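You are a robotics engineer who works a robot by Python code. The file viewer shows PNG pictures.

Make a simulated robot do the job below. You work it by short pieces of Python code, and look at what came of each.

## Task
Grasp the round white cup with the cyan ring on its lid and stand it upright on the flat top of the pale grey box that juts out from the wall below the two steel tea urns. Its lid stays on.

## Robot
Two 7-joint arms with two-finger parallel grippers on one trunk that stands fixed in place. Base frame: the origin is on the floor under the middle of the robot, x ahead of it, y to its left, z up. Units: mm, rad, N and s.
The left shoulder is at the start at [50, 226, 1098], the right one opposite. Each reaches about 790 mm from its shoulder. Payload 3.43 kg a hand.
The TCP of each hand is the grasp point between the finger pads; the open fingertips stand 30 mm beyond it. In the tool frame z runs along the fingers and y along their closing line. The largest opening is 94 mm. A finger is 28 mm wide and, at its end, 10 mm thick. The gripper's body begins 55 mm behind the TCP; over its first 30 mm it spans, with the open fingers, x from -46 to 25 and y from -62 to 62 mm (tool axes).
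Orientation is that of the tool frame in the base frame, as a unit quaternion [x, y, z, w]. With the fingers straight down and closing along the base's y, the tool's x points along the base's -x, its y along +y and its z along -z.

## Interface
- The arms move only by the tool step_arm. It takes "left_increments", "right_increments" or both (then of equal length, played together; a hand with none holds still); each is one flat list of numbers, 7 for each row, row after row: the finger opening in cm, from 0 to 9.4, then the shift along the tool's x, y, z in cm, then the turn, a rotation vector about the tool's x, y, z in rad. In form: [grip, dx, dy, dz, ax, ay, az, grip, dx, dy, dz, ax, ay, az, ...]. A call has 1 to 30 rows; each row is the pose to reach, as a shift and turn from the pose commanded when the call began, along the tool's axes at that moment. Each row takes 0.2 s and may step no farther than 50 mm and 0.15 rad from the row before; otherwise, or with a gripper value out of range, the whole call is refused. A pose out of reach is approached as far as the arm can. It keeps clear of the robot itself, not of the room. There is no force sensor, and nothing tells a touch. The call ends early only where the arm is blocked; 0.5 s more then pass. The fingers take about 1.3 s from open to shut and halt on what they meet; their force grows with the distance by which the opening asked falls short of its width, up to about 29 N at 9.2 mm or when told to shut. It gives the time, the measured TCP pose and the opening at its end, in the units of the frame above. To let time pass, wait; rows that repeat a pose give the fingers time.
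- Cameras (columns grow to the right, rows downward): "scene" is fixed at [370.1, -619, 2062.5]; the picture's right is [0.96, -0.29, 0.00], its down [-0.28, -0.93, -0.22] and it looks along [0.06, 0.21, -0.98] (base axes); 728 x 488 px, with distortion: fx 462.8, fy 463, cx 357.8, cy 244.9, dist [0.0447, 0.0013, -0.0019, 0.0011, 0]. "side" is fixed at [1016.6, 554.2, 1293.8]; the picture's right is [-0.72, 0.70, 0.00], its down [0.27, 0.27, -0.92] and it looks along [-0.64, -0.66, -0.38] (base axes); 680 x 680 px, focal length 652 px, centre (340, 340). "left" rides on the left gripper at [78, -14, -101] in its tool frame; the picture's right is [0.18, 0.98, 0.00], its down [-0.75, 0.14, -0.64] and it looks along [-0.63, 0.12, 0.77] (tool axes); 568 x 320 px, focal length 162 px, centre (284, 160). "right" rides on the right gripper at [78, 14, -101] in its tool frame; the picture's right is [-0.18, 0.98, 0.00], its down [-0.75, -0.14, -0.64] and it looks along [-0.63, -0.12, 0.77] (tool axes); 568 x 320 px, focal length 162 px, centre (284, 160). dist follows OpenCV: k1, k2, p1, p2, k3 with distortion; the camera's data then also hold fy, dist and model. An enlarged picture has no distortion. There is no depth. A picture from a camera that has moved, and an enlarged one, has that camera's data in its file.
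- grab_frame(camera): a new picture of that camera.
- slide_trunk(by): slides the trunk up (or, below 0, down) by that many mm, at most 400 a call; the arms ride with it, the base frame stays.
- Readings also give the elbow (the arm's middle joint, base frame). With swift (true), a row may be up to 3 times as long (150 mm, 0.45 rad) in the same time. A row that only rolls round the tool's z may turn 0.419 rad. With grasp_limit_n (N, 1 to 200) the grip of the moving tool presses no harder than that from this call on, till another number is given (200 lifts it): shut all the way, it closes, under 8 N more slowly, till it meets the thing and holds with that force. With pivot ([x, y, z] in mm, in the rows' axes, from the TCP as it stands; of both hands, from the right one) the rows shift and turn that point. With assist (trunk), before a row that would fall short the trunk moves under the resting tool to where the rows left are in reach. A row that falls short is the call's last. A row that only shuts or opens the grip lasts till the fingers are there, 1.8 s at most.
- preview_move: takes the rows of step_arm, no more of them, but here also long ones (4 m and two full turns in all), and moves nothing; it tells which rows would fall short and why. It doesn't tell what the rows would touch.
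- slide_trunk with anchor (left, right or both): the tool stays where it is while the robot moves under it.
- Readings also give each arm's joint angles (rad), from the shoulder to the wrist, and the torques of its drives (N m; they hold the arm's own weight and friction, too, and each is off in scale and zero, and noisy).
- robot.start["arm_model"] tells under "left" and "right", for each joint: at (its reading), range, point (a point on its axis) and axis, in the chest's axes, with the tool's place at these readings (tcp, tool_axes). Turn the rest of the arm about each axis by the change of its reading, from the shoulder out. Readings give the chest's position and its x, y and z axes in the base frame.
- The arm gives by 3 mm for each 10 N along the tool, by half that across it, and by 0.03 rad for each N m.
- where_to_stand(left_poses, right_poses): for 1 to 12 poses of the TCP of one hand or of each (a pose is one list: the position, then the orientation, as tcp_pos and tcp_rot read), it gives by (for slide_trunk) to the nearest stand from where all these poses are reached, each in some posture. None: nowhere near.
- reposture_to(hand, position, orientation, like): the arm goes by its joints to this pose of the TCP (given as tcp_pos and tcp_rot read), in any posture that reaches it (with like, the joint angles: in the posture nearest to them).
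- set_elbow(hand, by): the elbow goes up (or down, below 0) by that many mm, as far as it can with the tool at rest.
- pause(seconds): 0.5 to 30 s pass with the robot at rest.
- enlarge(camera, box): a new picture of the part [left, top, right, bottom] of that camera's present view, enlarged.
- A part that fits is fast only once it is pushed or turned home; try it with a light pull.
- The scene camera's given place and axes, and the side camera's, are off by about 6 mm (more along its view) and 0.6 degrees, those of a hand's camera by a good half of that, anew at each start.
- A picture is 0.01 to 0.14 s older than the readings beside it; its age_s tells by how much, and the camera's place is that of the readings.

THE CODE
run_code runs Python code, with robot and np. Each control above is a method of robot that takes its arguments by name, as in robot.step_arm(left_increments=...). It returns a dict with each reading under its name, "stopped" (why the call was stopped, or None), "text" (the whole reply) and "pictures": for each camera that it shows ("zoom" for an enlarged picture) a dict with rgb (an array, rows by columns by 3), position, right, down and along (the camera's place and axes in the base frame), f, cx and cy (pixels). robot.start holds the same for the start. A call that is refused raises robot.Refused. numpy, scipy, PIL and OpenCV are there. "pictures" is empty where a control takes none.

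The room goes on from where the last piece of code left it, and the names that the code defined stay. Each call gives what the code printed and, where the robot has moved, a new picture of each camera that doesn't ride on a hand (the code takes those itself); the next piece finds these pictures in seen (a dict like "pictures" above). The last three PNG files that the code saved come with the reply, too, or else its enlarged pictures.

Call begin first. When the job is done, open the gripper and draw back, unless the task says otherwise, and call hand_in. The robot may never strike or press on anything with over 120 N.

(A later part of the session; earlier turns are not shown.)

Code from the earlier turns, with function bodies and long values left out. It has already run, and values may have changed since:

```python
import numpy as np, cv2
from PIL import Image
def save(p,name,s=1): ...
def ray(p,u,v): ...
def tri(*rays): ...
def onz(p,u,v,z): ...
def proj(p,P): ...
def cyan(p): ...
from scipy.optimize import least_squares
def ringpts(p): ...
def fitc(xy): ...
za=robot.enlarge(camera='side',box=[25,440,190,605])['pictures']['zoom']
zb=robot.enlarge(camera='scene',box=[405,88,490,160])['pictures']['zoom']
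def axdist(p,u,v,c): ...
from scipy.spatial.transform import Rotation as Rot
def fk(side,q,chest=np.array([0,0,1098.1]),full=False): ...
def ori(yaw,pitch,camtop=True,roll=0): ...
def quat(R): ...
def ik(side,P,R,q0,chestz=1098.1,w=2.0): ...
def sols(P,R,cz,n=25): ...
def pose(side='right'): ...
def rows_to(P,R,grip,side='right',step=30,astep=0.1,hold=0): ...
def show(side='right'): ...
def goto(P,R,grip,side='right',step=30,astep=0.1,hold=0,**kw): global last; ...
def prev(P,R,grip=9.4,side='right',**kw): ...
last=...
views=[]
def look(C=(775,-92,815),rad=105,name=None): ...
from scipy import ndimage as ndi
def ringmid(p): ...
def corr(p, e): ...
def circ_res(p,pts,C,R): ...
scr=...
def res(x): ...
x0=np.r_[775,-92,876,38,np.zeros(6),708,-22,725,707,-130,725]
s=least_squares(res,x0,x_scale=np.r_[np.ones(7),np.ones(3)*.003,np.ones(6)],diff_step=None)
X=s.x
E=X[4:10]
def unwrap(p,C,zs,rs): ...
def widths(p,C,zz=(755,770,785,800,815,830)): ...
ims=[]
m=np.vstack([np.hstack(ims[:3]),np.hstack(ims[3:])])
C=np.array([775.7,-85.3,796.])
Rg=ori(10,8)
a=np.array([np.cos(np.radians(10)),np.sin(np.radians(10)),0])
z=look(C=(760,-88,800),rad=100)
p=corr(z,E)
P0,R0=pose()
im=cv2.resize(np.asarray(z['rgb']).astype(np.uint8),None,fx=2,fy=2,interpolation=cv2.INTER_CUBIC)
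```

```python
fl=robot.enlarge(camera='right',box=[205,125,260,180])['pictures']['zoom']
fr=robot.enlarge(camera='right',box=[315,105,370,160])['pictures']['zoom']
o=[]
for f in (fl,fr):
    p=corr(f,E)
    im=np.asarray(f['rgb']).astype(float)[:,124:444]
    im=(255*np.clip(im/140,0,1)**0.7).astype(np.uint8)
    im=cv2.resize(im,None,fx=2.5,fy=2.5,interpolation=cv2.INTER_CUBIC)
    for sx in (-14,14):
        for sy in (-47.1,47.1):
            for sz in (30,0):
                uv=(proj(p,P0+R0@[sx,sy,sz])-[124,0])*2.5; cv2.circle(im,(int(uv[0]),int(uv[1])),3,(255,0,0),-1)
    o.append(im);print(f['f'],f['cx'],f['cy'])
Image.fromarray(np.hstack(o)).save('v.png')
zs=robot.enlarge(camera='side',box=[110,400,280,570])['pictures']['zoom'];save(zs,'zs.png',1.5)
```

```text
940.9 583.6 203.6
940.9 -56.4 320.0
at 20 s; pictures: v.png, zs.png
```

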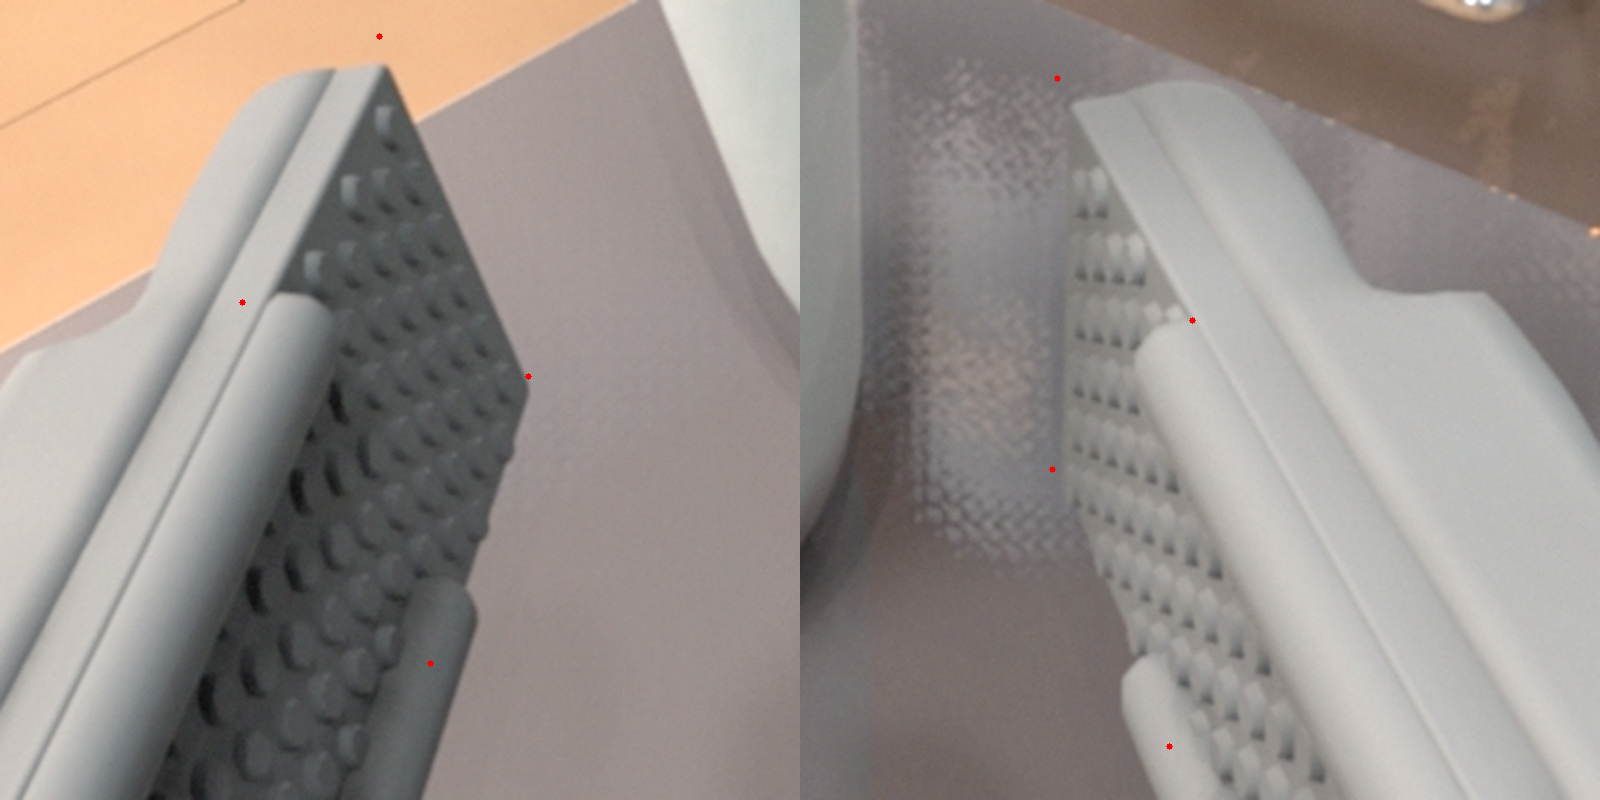

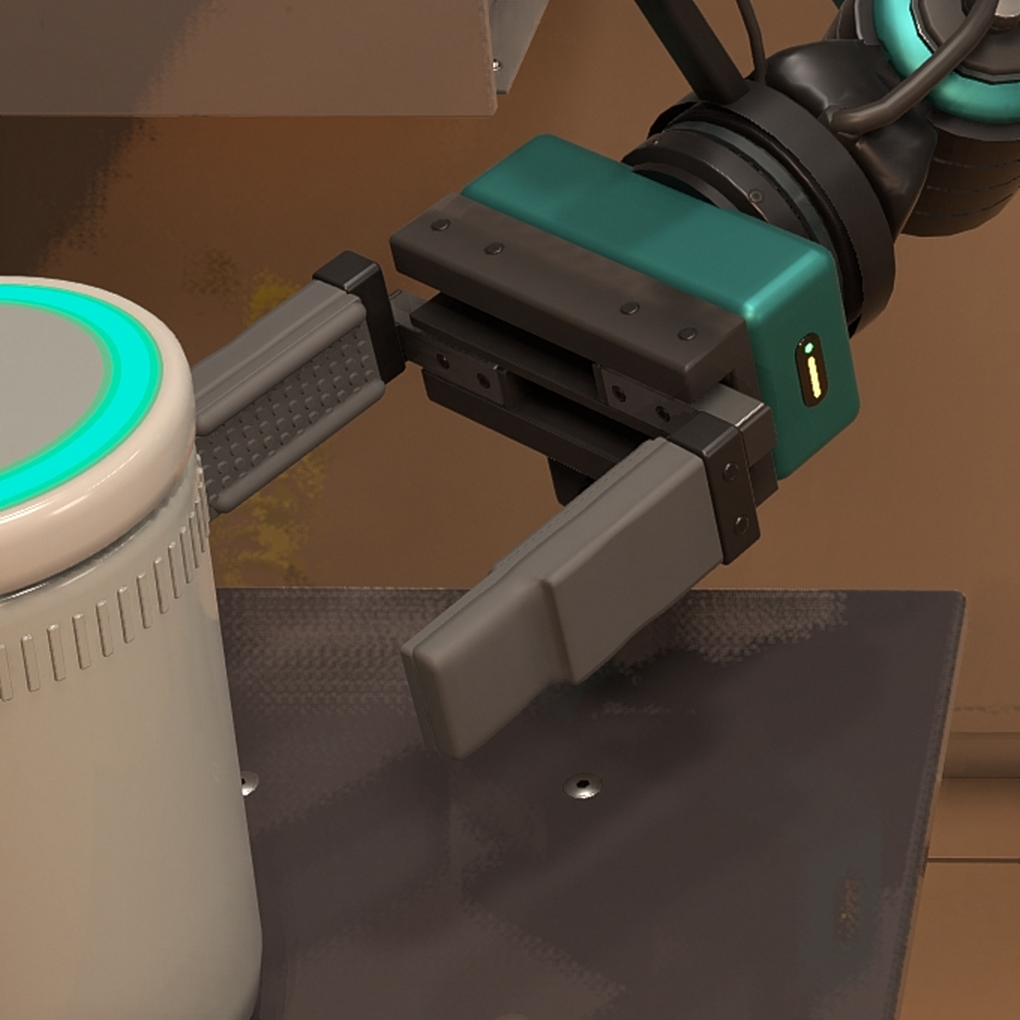

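```python
def edges(p,C,zz):
    # pixel positions of the body outline
    rs=np.arange(-60,60.01,0.1);o=[]
    oo=np.array(p['position']);w=np.array(C[:2])-oo[:2];D=np.linalg.norm(w);h=w/D;l=np.array([h[1],-h[0]])
    for z in zz:
        im=unwrap(p,C,np.arange(z-3,z+3.1,.5),rs).mean(0)
        g=np.linalg.norm(ndi.gaussian_filter1d(im,3,axis=0,order=1),axis=1)
        for M in ((rs>-49)&(rs<-45),(rs>45)&(rs<49)):
            r_=rs[M][np.argmax(g[M])];sn=r_/D
            o.append(proj(p,np.r_[np.array(C[:2])+r_*(np.sqrt(1-sn*sn)*l-sn*h),z]))
    return np.array(o)
for v in views: v['edge']=edges(corr(v['zoom'],E),X[:3],(770,785,800,815))
def edge_res(p,pts,C,R):
    out=[]
    for u,w in pts:
        o,d=ray(p,u,w);h=d[:2]/np.linalg.norm(d[:2]);ww=np.array(C[:2])-o[:2]
        out.append(abs(h[0]*ww[1]-h[1]*ww[0])-R)
    return np.array(out)
tips=[(fl,386,66,1,-1),(fl,528,390,-1,-1),(fr,275,103,1,1),(fr,270,500,-1,1)]
def res2(x):
    out=[];e=x[4:10];Rb,g,w,zt=x[16:20];dv=x[20:].reshape(-1,3)
    def cam(i):
        p=corr(views[i]['zoom'],e);p['position']=p['position']+dv[i];return p
    for i,v in enumerate(views):
        p=cam(i)
        if i<5: out+=list(circ_res(p,v['ring'],x[:3],x[3])/0.002/3)
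        out+=list(np.arctan(edge_res(p,v['edge'],x[:3],Rb)/0.4)*0.7)
    for j,k in enumerate(scr):
        for i,u,ww in scr[k]:
            p=cam(i); out+=list((proj(p,x[10+3*j:13+3*j])-[u+.5,ww+.5])/p['f']/0.002)
    out+=list(x[4:7]/3)+list(x[7:10]/0.005)+list(dv.ravel()/0.4)
    for f,u,v,sx,sy in tips:
        out+=list((proj(corr(f,e),P0+R0@[sx*w,sy*g,zt])-[u/2.5+124,v/2.5])/1.5)
    out+=[(zt-30)/0.7,(w-14)/0.5,(g-47.1)/1.5]
    return np.array(out)
scr['C'].append((5,670/2-.5,540/2-.5))
x0=np.r_[X,46.7,47.1,14,30,np.zeros(3*len(views))]
s=least_squares(res2,x0,x_scale=np.r_[np.ones(7),np.ones(3)*.003,np.ones(len(x0)-10)])
X2=s.x;np.set_printoptions(suppress=True,linewidth=160)
print(X2[:20].round(4));print(np.sqrt(np.diag(np.linalg.inv(s.jac.T@s.jac)))[:20].round(4));print(X2[20:].round(2))
print(s.fun[-11:].round(2))
E2=X2[4:10]
def intool(f,u,v,axis,val,e):
    o,d=ray(corr(f,e),u/2.5+124,v/2.5);o=R0.T@(o-P0);d=R0.T@d
    return (o+d*(val-o[axis])/d[axis]).round(1)
print('rail R upper', [intool(fr,336,365,0,xx,E2) for xx in (10,12,14)])
print('rail R lower', [intool(fr,322,700,0,xx,E2) for xx in (-10,-12,-14)])
print('rail L upper', [intool(fl,336,335,0,xx,E2) for xx in (10,12,14)])
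print('rail L lower', [intool(fl,477,615,0,xx,E2) for xx in (-10,-12,-14)])
```

```text
[ 775.8187  -84.8803  881.956    37.4428   -0.2778    1.4871   -4.8042   -0.0016    0.0043   -0.0061  706.8235  -17.9658  732.5917  706.7461 -123.7046
  731.9714   46.5687   47.8138   13.9472   29.8722]
[0.6469 0.3694 0.9585 0.1901 0.3447 0.5669 1.5956 0.0022 0.0017 0.0019 0.9791 0.6596 1.259  0.9442 0.4758 1.1733 0.1982 0.5278 0.1953 0.6744]
[ 0.12 -0.2  -0.18  0.02 -0.    0.   -0.02 -0.24 -0.12 -0.11  0.42 -0.18  0.14  0.01  0.54 -0.15  0.01 -0.05]
[-0.49 -1.02  0.64  2.03  0.16  1.   -0.39 -2.05 -0.18 -0.11  0.48]
rail R upper [array([10. , 45.6,  6. ]), array([12. , 44.7,  2.8]), array([14. , 43.9, -0.5])]
rail R lower [array([-10. ,  44.5,   2.2]), array([-12. ,  45.2,   4.7]), array([-14. ,  45.8,   7.1])]
rail L upper [array([ 10. , -45.5,   4.1]), array([ 12. , -43.7,   0.9]), array([ 14. , -42. ,  -2.2])]
rail L lower [array([-10. , -43.7,   1.3]), array([-12. , -45.1,   3.7]), array([-14. , -46.4,   6.2])]
at 20 s; pictures: none, as the robot has not moved
```

```python
RB=46.57
Cc=X2[:2].copy()
def measure(zz=(790,798,806,814,822,830),name='v.png'):
    global Cc
    z=robot.enlarge(camera='right',box=[174,10,394,200])['pictures']['zoom']
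    p=corr(z,E2);P,R=pose()
    for it in range(2):
        pts=edges(p,Cc,zz)
        s=least_squares(lambda c:edge_res(p,pts,c,RB),Cc,loss='cauchy',f_scale=0.15);Cc=s.x
    ct=R.T@(np.r_[Cc,P[2]]-P)
    print('cup',Cc.round(2),'in tool',ct.round(2),'res',s.fun.round(2),'tilt of y',round(R[2,1],4))
    im=cv2.resize(np.asarray(z['rgb']).astype(np.uint8),None,fx=2,fy=2,interpolation=cv2.INTER_CUBIC)
    for u,v in pts: cv2.circle(im,(int(u*2),int(v*2)),2,(255,0,0),-1)
    Image.fromarray(im).save(name)
    return ct
def nudge(d,grip=9.4,rv=(0,0,0),step=4,hold=1,**kw):
    global last
    d=np.array(d,float);rv=np.array(rv,float);n=int(max(1,np.ceil(np.linalg.norm(d)/step)));rows=[]
    for i in list(range(1,n+1))+[n]*hold: rows+=[grip]+list(d*i/n/10)+list(rv*i/n)
    last=robot.step_arm(right_increments=[float(x) for x in rows],**kw);show()
fw=np.array([np.sin(np.radians(8)),0,np.cos(np.radians(8))])
ct=measure()
nudge(fw*40+[0,ct[1],0])
ct=measure()
```

```text
cup [776.41 -84.76] in tool [13.58 -2.13 95.64] res [-0.06  0.04 -0.06 -0.06 -0.06 -0.06  0.14 -0.06  0.04  0.04  0.04  0.14] tilt of y 0.0035
t 22.7 pos [721.5, -95.6, 798.4] rot [0.751, 0.066, 0.654, -0.056] gap 94.2 
 q [1.552, 0.311, -2.112, 1.18, -0.209, -0.71, -0.939] elbow [343.3, -303.0, 962.1] 
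 tau [17.35, -0.49, 4.78, -2.21, -0.89, -0.87, 0.05] chest [1.0, -0.0, 979.0] stopped None
cup [776.73 -83.67] in tool [ 7.78 -2.22 55.93] res [-0.58 -0.67  0.02 -0.88 -0.08  0.12  0.02  0.02  0.03  0.02  0.03 -0.08] tilt of y 0.0022
at 23 s; pictures: scene, side, v.png
```

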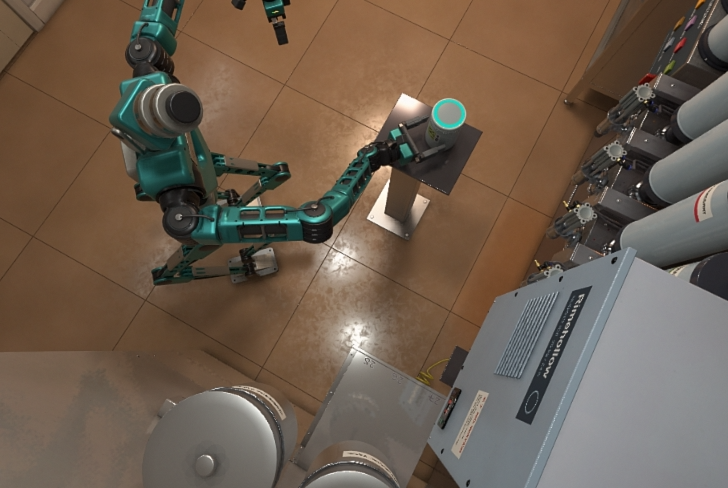

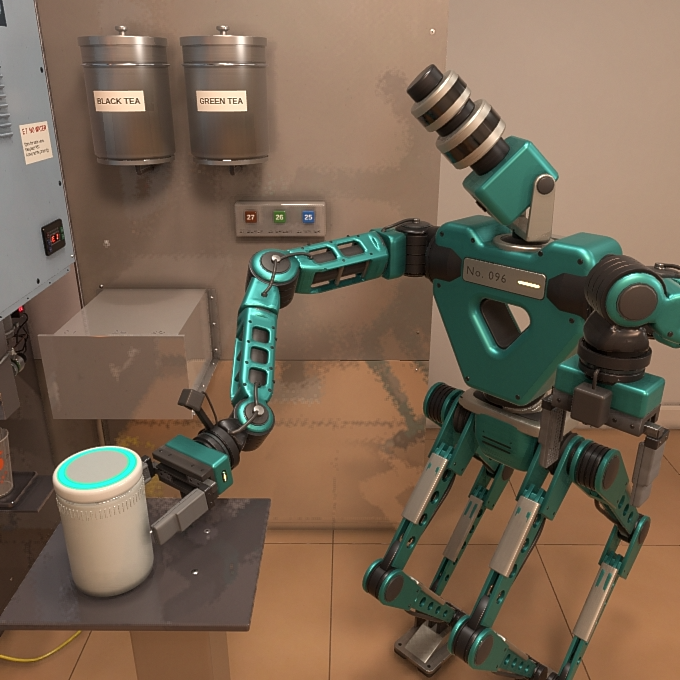

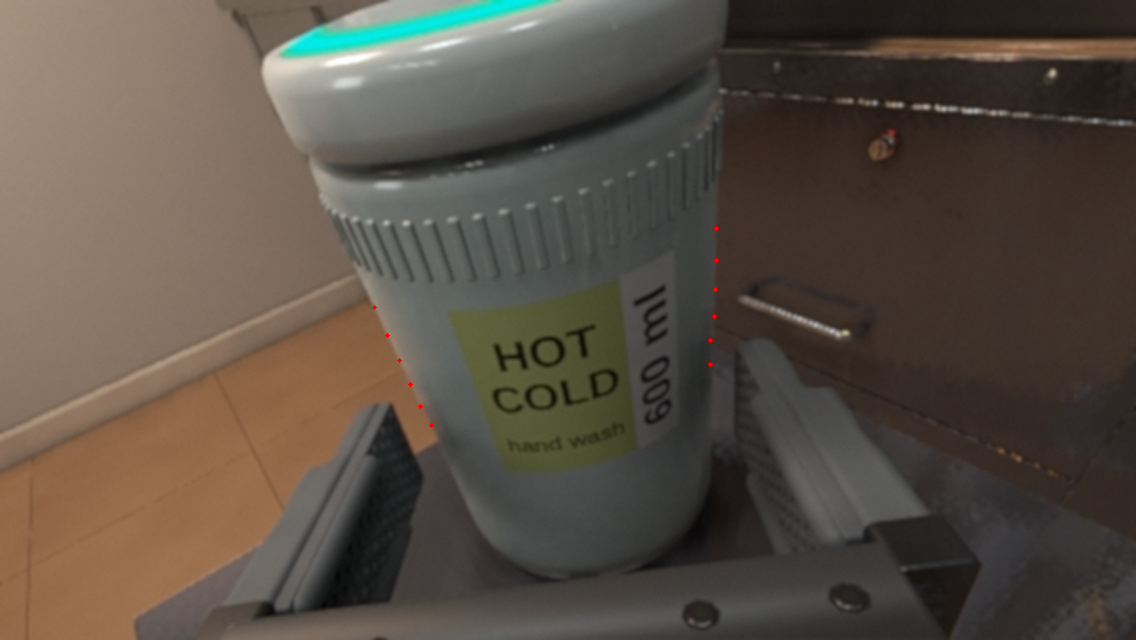

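```python
nudge(fw*8+[0,ct[1],0],step=3)
ct=measure()
```

```text
t 23.6 pos [727.0, -91.7, 799.0] rot [0.751, 0.066, 0.655, -0.056] gap 94.2 
 q [1.546, 0.29, -2.107, 1.134, -0.204, -0.688, -0.941] elbow [344.7, -297.3, 961.7] 
 tau [17.45, -0.58, 4.61, -2.05, -0.87, -0.86, 0.08] chest [1.0, -0.0, 979.0] stopped None
cup [776.11 -85.88] in tool [ 6.72  2.74 48.92] res [-0.46 -0.31 -0.66  2.29 -0.86  0.19  0.04 -0.01  0.04 -0.01  0.04 -0.01] tilt of y 0.0023
at 24 s; pictures: scene, side, v.png
```

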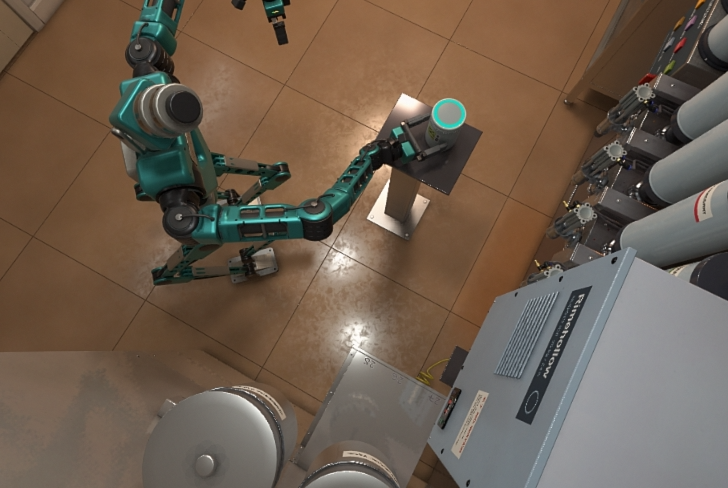

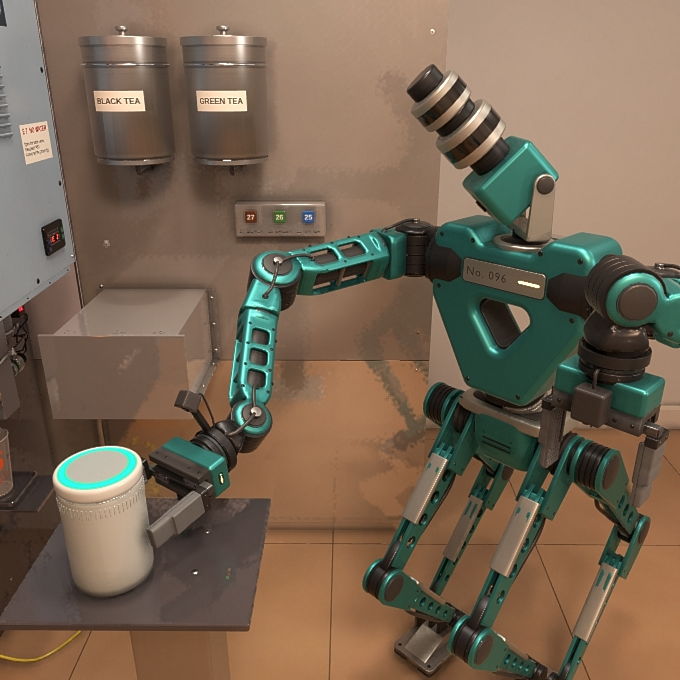

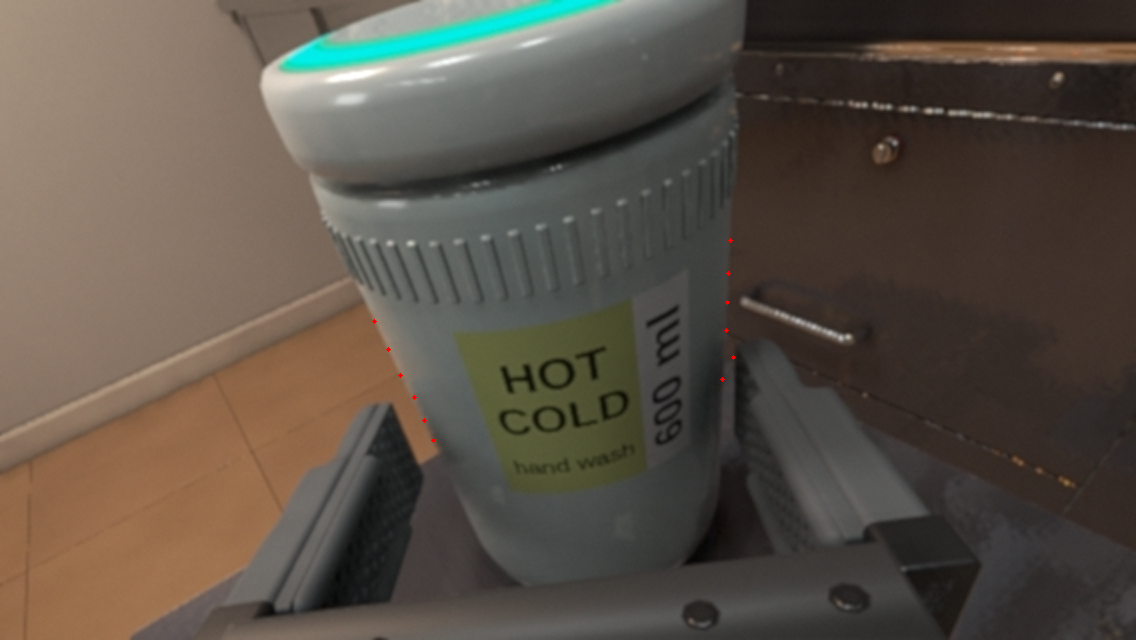

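```python
for i in range(2):
    last=robot.pause(seconds=1.0);show()
    ct=measure(zz=(806,812,818,824,830))
```

```text
t 24.6 pos [726.7, -91.5, 798.8] rot [0.751, 0.066, 0.655, -0.056] gap 94.2 
 q [1.546, 0.29, -2.107, 1.136, -0.204, -0.689, -0.941] elbow [344.7, -297.3, 961.7] 
 tau [17.94, 0.01, 4.54, -2.24, -0.85, -0.87, 0.04] chest [1.0, -0.0, 979.0] stopped None
cup [776.02 -85.89] in tool [ 6.74  2.97 49.09] res [ 0.    0.02  0.    0.12 -0.   -0.08 -0.    0.02 -0.   -0.08] tilt of y 0.0023
t 25.6 pos [726.8, -91.6, 798.9] rot [0.751, 0.066, 0.655, -0.056] gap 94.2 
 q [1.546, 0.29, -2.107, 1.134, -0.204, -0.689, -0.941] elbow [344.7, -297.3, 961.7] 
 tau [17.8, -0.47, 4.43, -2.4, -0.87, -0.85, 0.04] chest [1.0, -0.0, 979.0] stopped None
cup [776.02 -85.83] in tool [ 6.73  2.8  49.02] res [ 0.02  0.02 -0.08  0.02  0.02  0.02  0.02  0.02  0.02 -0.08] tilt of y 0.0023
at 26 s; pictures: scene, side, v.png
```

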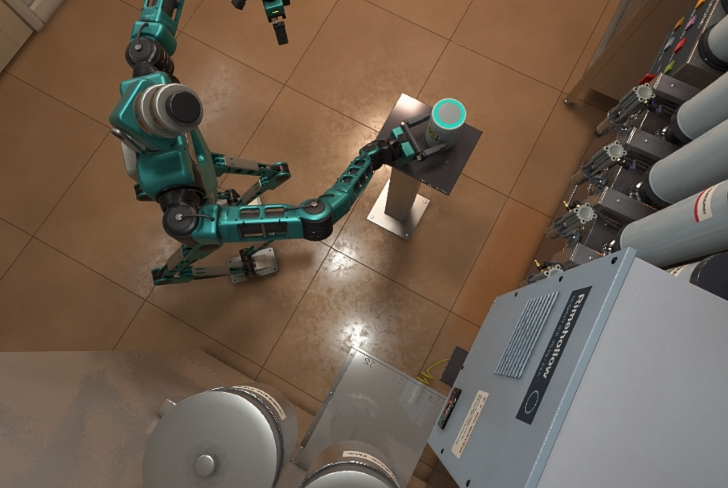

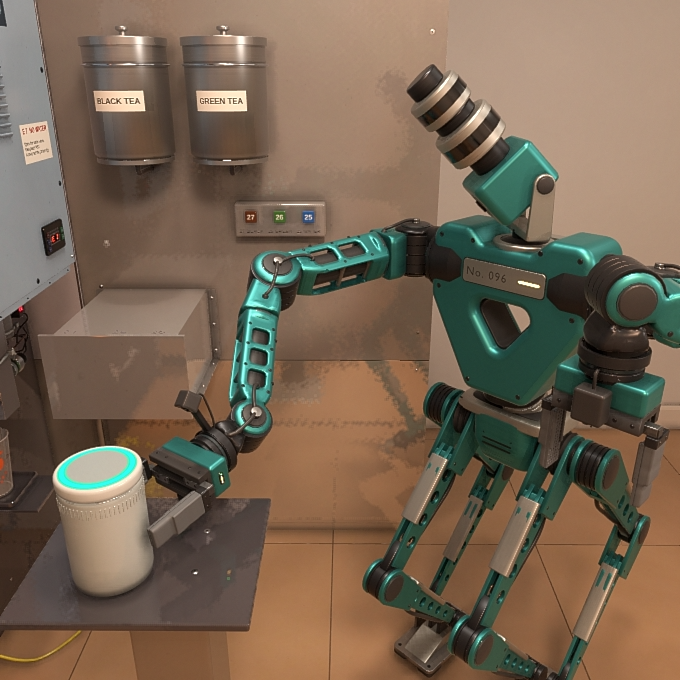

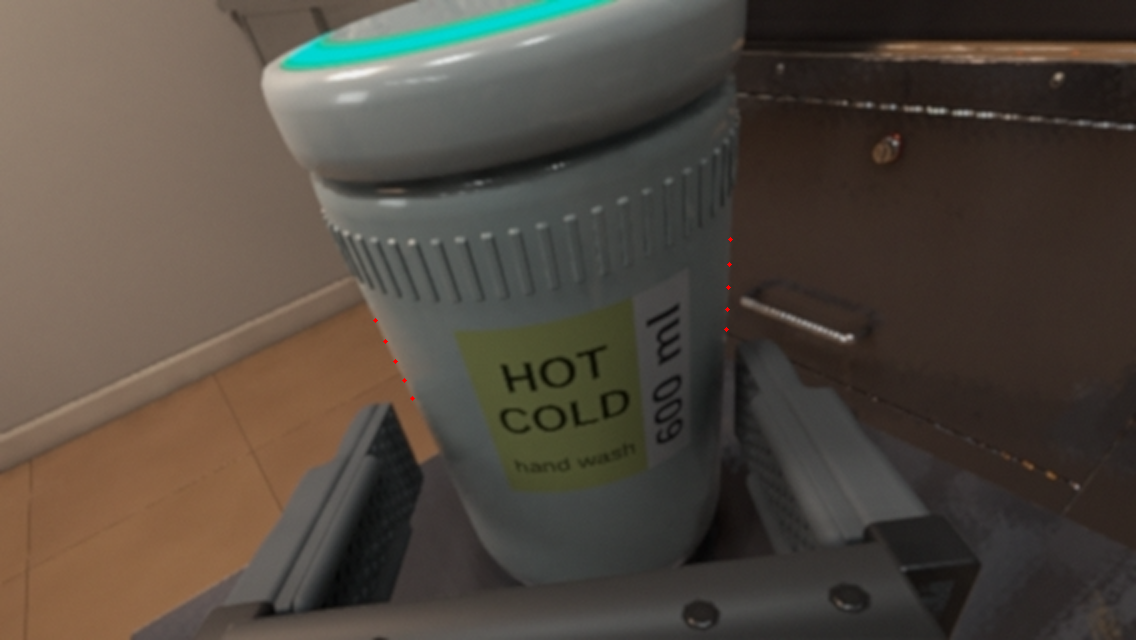

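```python
ZZ=(812,818,824,830)
nudge([0,2.0,0],step=1,hold=2)
ct=measure(zz=ZZ)
nudge([0,0,0],step=1,hold=2)
ct=measure(zz=ZZ)
```

```text
t 26.5 pos [728.4, -94.0, 797.1] rot [0.751, 0.066, 0.655, -0.056] gap 94.2 
 q [1.545, 0.291, -2.107, 1.129, -0.209, -0.682, -0.937] elbow [345.6, -296.5, 962.7] 
 tau [17.7, -0.78, 4.57, -2.32, -0.78, -0.91, 0.04] chest [1.0, -0.0, 979.0] stopped None
cup [776.76 -84.68] in tool [ 6.7  -0.85 48.78] res [ 0.    0.02  0.    0.02 -0.    0.02 -0.   -0.08] tilt of y 0.0023
t 27.2 pos [728.4, -94.0, 797.2] rot [0.751, 0.066, 0.655, -0.056] gap 94.2 
 q [1.545, 0.291, -2.107, 1.129, -0.209, -0.682, -0.937] elbow [345.6, -296.5, 962.7] 
 tau [17.74, -0.49, 4.64, -2.33, -0.84, -0.87, 0.03] chest [1.0, -0.0, 979.0] stopped None
cup [776.82 -84.72] in tool [ 6.71 -0.79 48.83] res [-0.05  0.02  0.05  0.02 -0.05 -0.08  0.05  0.02] tilt of y 0.0023
at 27 s; pictures: scene, side, v.png
```

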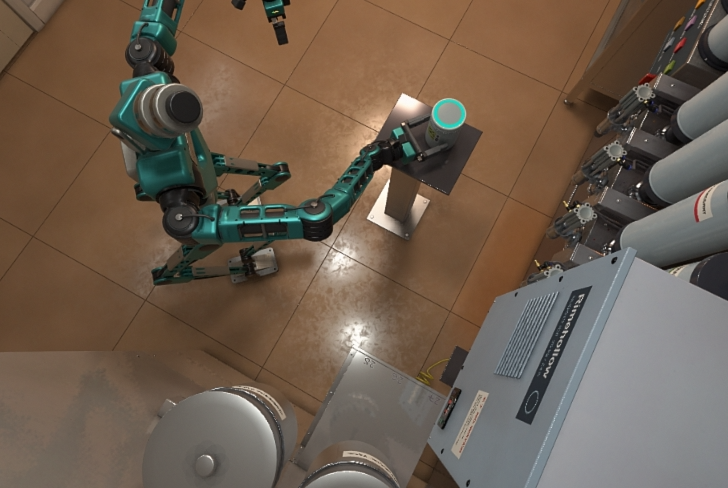

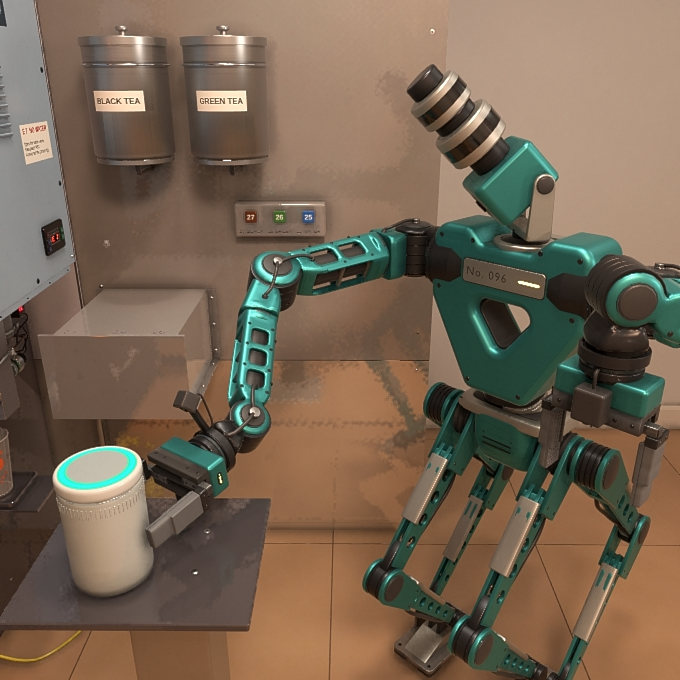

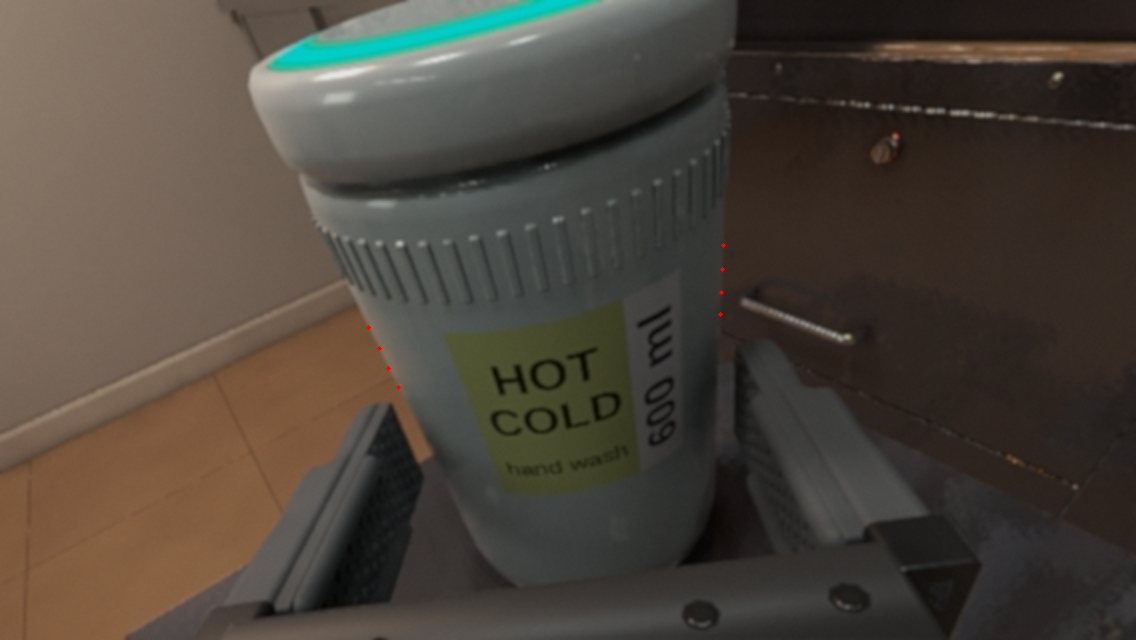

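```python
def ringpos():
    z=robot.enlarge(camera='scene',box=[405,88,490,160])['pictures']['zoom']
    c=fitc(np.array([onz(z,u,w,879.4)[:2] for u,w in ringmid(z)]))
    z=robot.enlarge(camera='side',box=[25,440,190,605])['pictures']['zoom']
    c2=fitc(np.array([onz(z,u,w,879.4)[:2] for u,w in ringmid(z)]))
    print('ring shift scene',(c[0]-[798.5,-80.6]).round(1),'side',(c2[0]-[775.7,-87.3]).round(1))
ringpos()
nudge(fw*10+[0,-0.45,0],step=2,hold=1)
ct=measure(zz=ZZ);ringpos()
```

```text
ring shift scene [ 0.  -0.1] side [0.1 0. ]
t 28.8 pos [737.9, -91.5, 797.6] rot [0.751, 0.066, 0.655, -0.056] gap 94.2 
 q [1.531, 0.26, -2.1, 1.061, -0.211, -0.646, -0.932] elbow [348.8, -288.9, 956.3] 
 tau [17.69, -0.9, 4.52, -2.61, -0.74, -0.74, 0.04] chest [1.0, -0.0, 979.0] stopped None
cup [777.93 -84.28] in tool [ 5.54 -0.21 40.29] res [ 0.31  0.02 -0.1   2.02  0.    0.02  0.   -0.07] tilt of y 0.0023
ring shift scene [ 0.  -0.1] side [0.1 0. ]
at 29 s; pictures: scene, side, v.png
```

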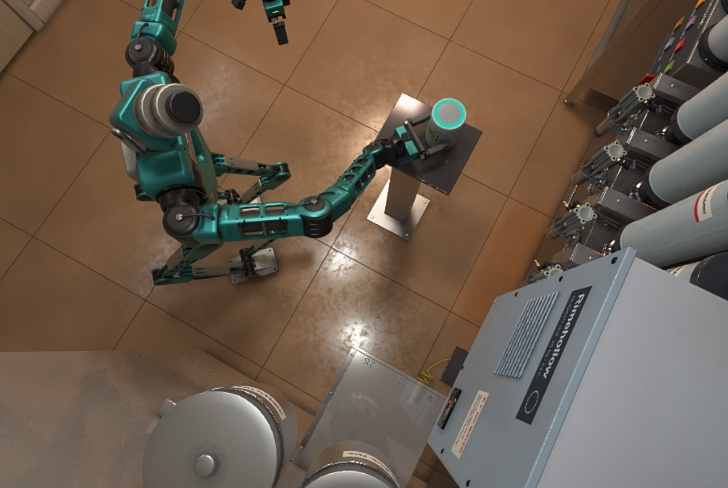

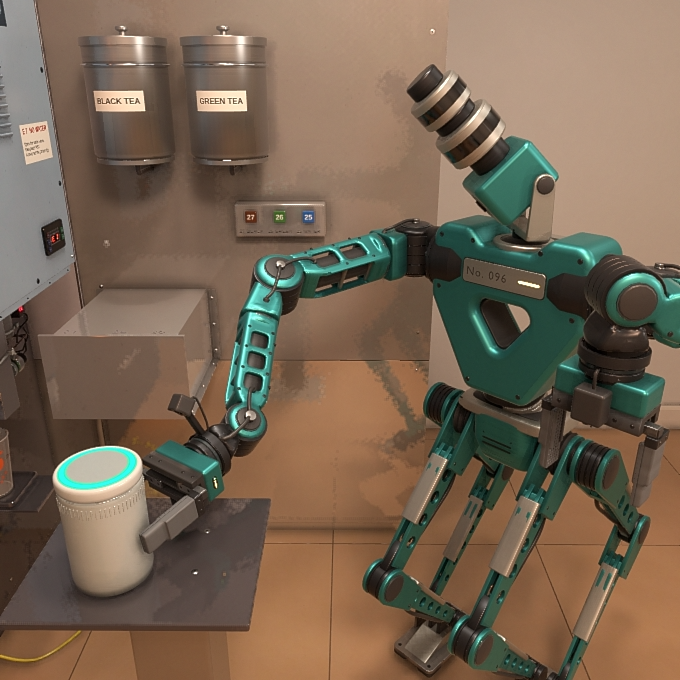

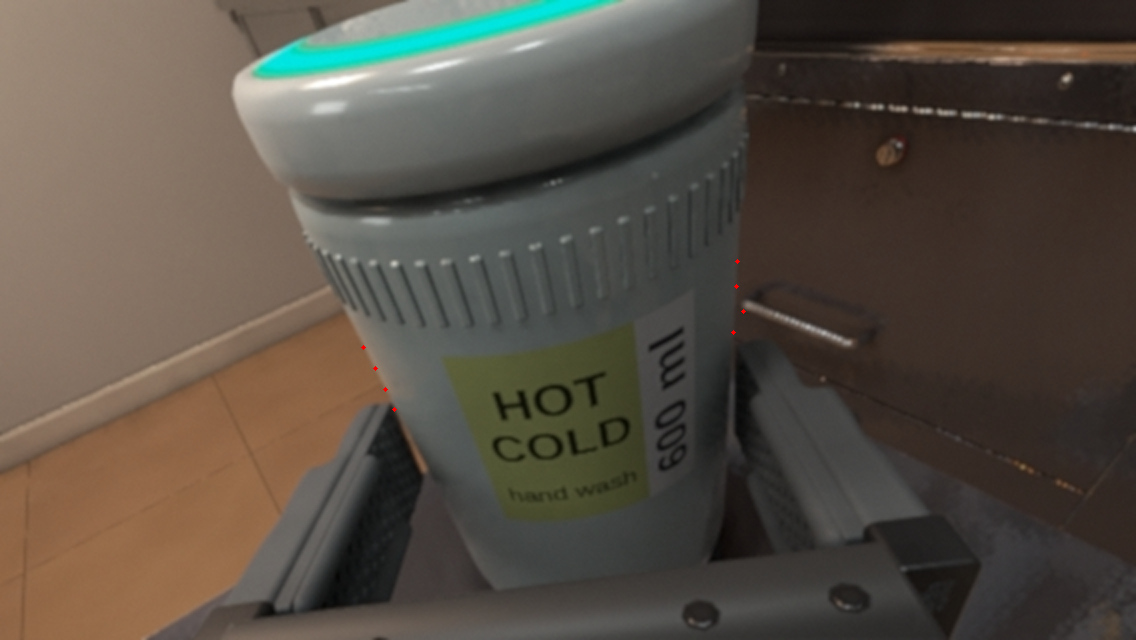

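```python
ZZ=(820,824,828,832)
nudge(fw*12,step=1.5,hold=1)
ct=measure(zz=ZZ);ringpos()
```

```text
t 30.8 pos [751.0, -88.4, 798.8] rot [0.751, 0.066, 0.655, -0.056] gap 94.2 
 q [1.513, 0.223, -2.091, 0.972, -0.215, -0.599, -0.925] elbow [347.2, -276.4, 949.6] 
 tau [18.18, -0.37, 4.2, -2.21, -0.78, -0.97, 0.01] chest [1.0, -0.0, 979.0] stopped None
cup [777.62 -85.31] in tool [ 3.64  1.54 26.51] res [-0.08  0.02  0.02 -0.08  0.02  1.52  0.02  0.02] tilt of y 0.0023
ring shift scene [ 0.  -0.1] side [0.1 0. ]
at 31 s; pictures: scene, side, v.png
```

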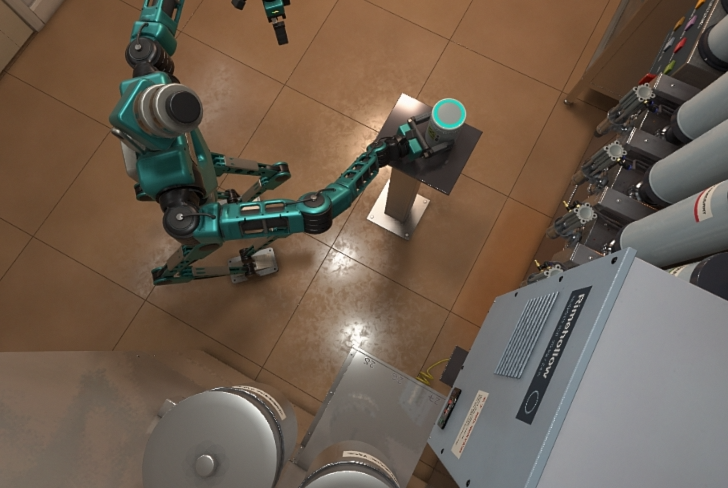

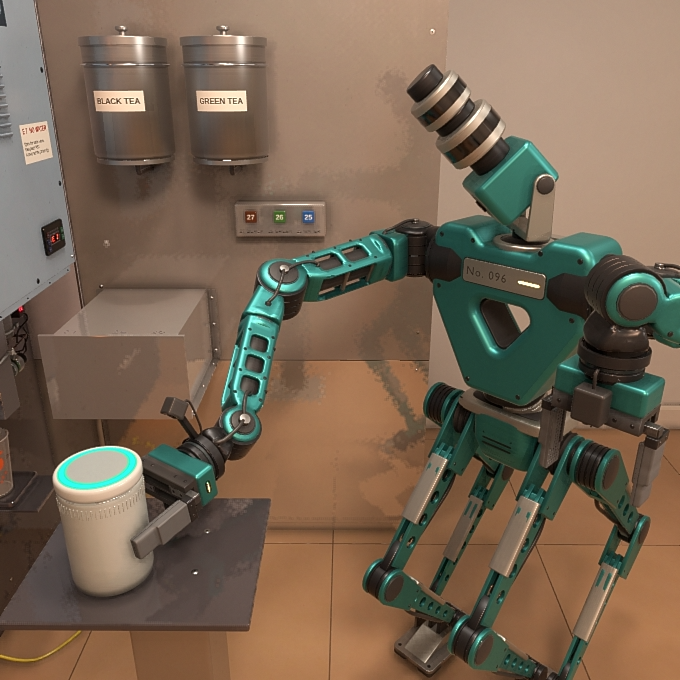

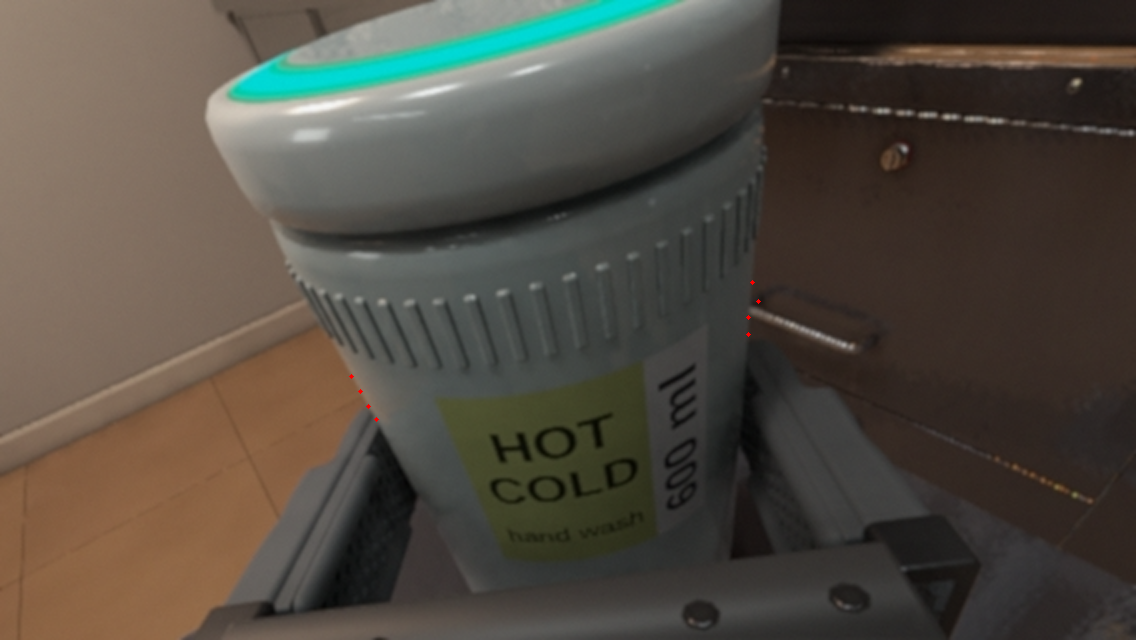

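```python
nudge(fw*11+[0,0.5,0],step=1.5,hold=1)
ZZ=(826,829,832)
ct=measure(zz=ZZ);ringpos()
zs=robot.enlarge(camera='side',box=[40,400,260,620])['pictures']['zoom'];save(zs,'zs.png',1.5)
```

```text
t 32.8 pos [759.5, -87.2, 796.4] rot [0.751, 0.065, 0.655, -0.055] gap 94.2 
 q [1.496, 0.188, -2.082, 0.885, -0.225, -0.55, -0.915] elbow [352.8, -266.2, 946.2] 
 tau [18.56, -0.49, 3.96, -2.32, -0.72, -1.02, 0.02] chest [1.0, -0.0, 979.0] stopped None
cup [777.59 -84.43] in tool [ 2.49  0.34 18.13] res [ 0.   -0.03 -0.    0.07 -0.   -0.03] tilt of y 0.0025
ring shift scene [ 0.  -0.1] side [0.1 0. ]
at 33 s; pictures: scene, side, v.png, zs.png
```

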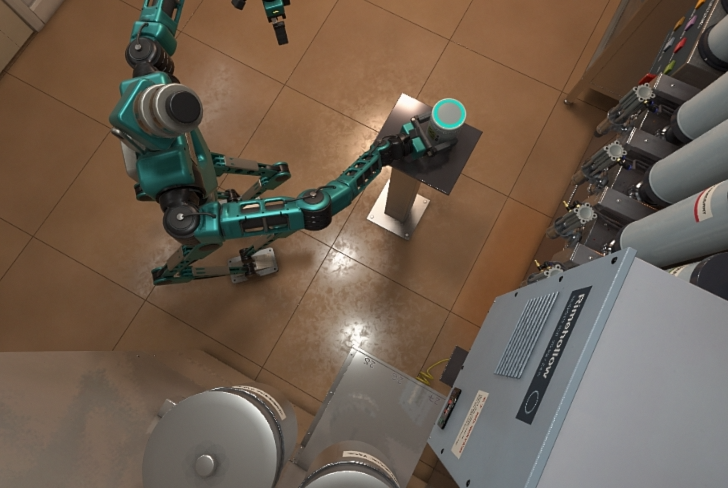

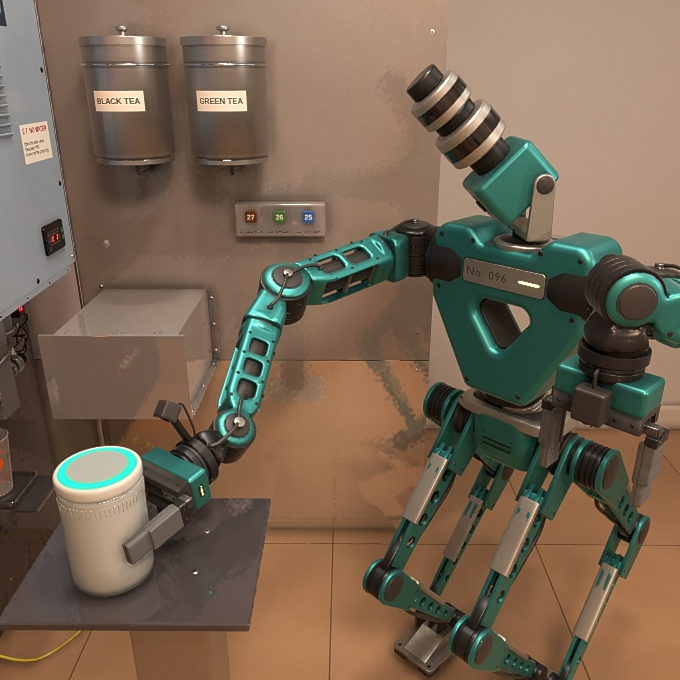

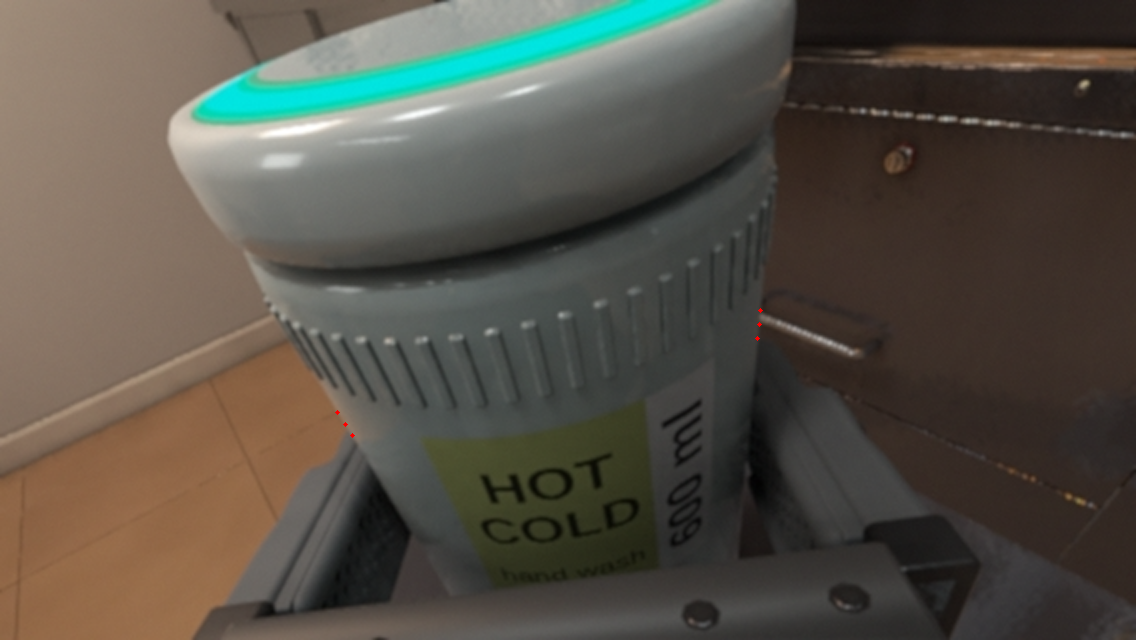

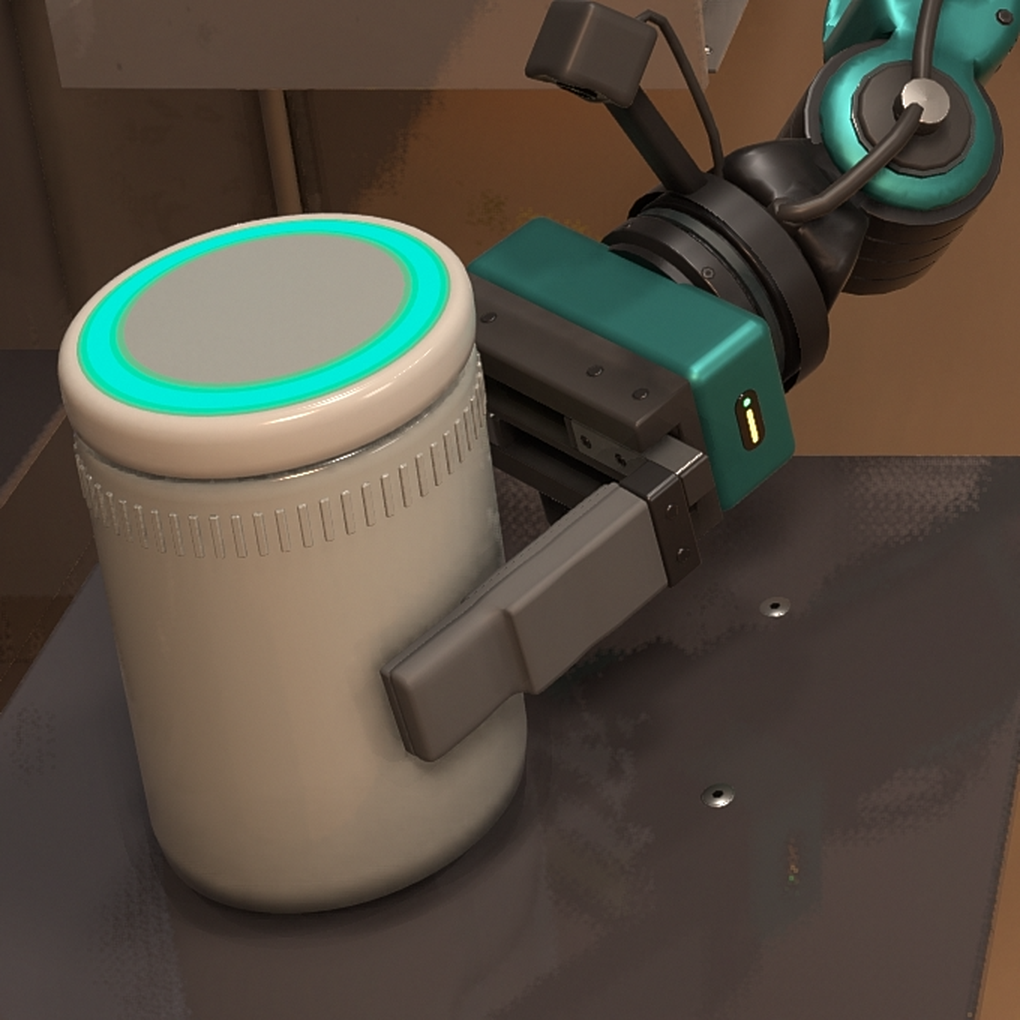

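```python
nudge(fw*6,step=1.5,hold=1)
ZZ=(829,832,834)
ct=measure(zz=ZZ);ringpos()
```

```text
t 34.0 pos [766.2, -86.0, 796.7] rot [0.751, 0.067, 0.654, -0.056] gap 94.2 
 q [1.485, 0.166, -2.077, 0.827, -0.232, -0.517, -0.906] elbow [351.5, -255.5, 941.2] 
 tau [18.58, -0.08, 3.81, -2.46, -0.67, -1.0, 0.04] chest [1.0, -0.0, 979.0] stopped None
cup [777.66 -85.21] in tool [ 1.57  1.21 11.32] res [ 0.   -0.07 -0.    0.03 -0.    0.03] tilt of y 0.0035
ring shift scene [0. 0.] side [0.1 0. ]
at 34 s; pictures: scene, side, v.png
```

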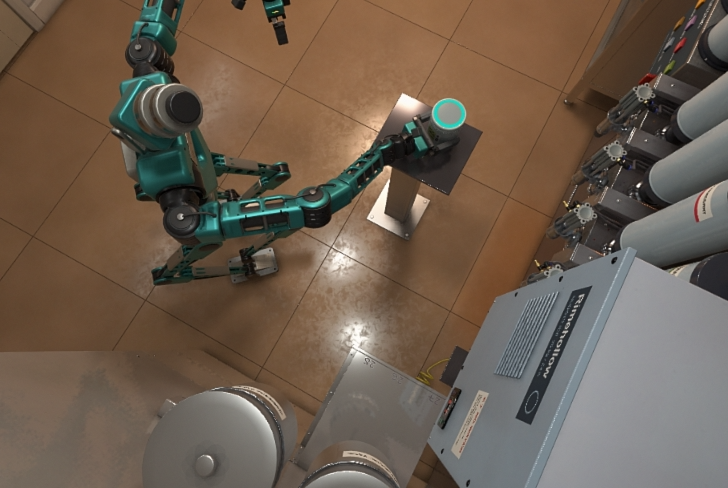

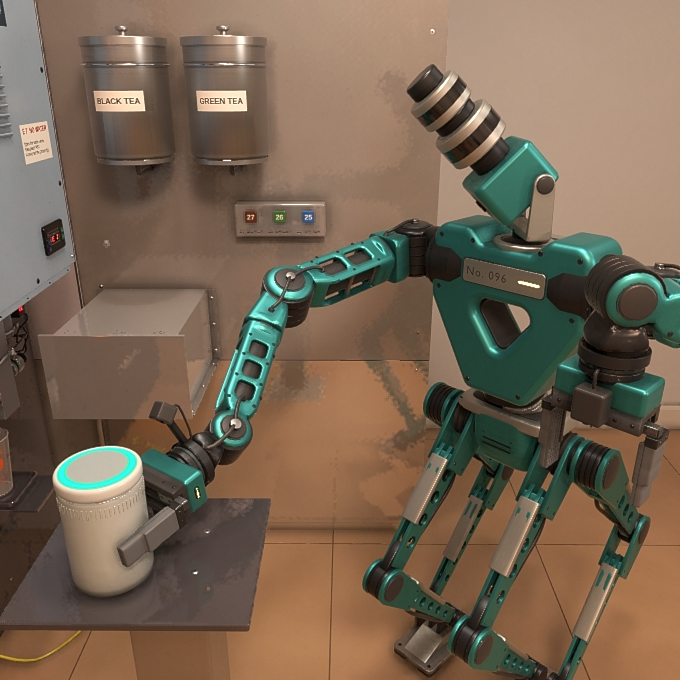

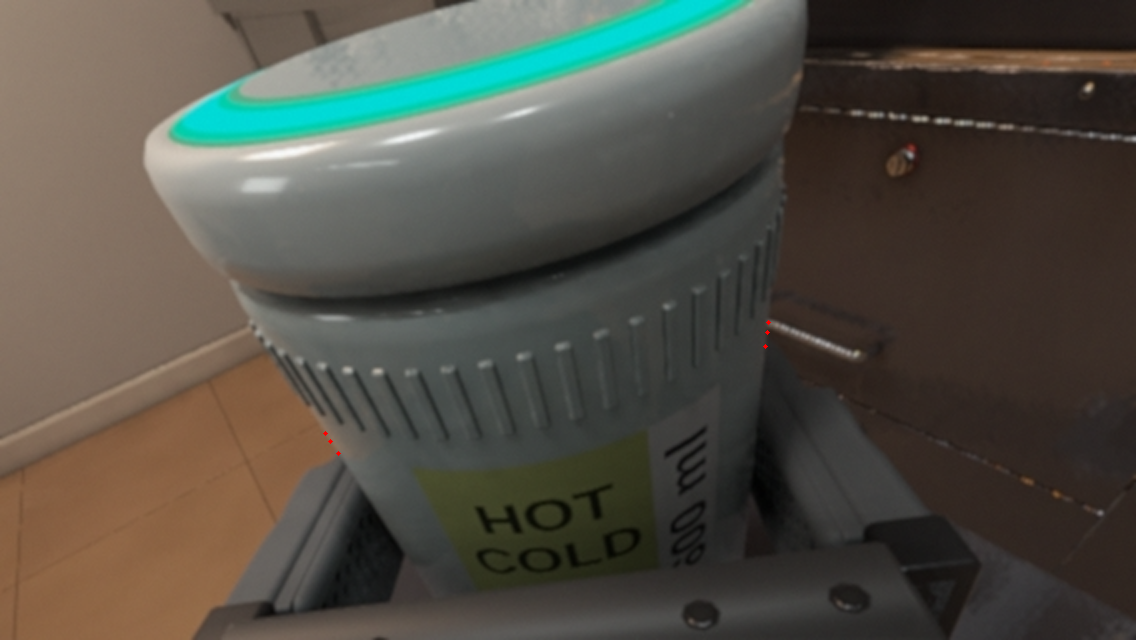

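```python
tau0=np.array(last['right_joint torques'])
nudge([0,0,0],grip=0,hold=4)
ct=measure(zz=ZZ);ringpos()
Pgrasp,Rgrasp=pose()
ref=robot.grab_frame(camera='right')['pictures']['right']
```

```text
t 35.4 pos [766.1, -85.8, 796.5] rot [0.752, 0.065, 0.654, -0.056] gap 92.4 
 q [1.485, 0.166, -2.077, 0.827, -0.232, -0.518, -0.906] elbow [351.5, -255.5, 941.2] 
 tau [18.79, -0.32, 3.94, -2.66, -0.73, -0.97, 0.02] chest [1.0, -0.0, 979.0] stopped None
cup [777.83 -85.08] in tool [ 1.62  1.3  11.57] res [ 0.   -0.03 -0.    0.07 -0.   -0.03] tilt of y 0.0008
ring shift scene [-0.1  0.1] side [0.  0.2]
at 35 s; pictures: scene, side, v.png
```

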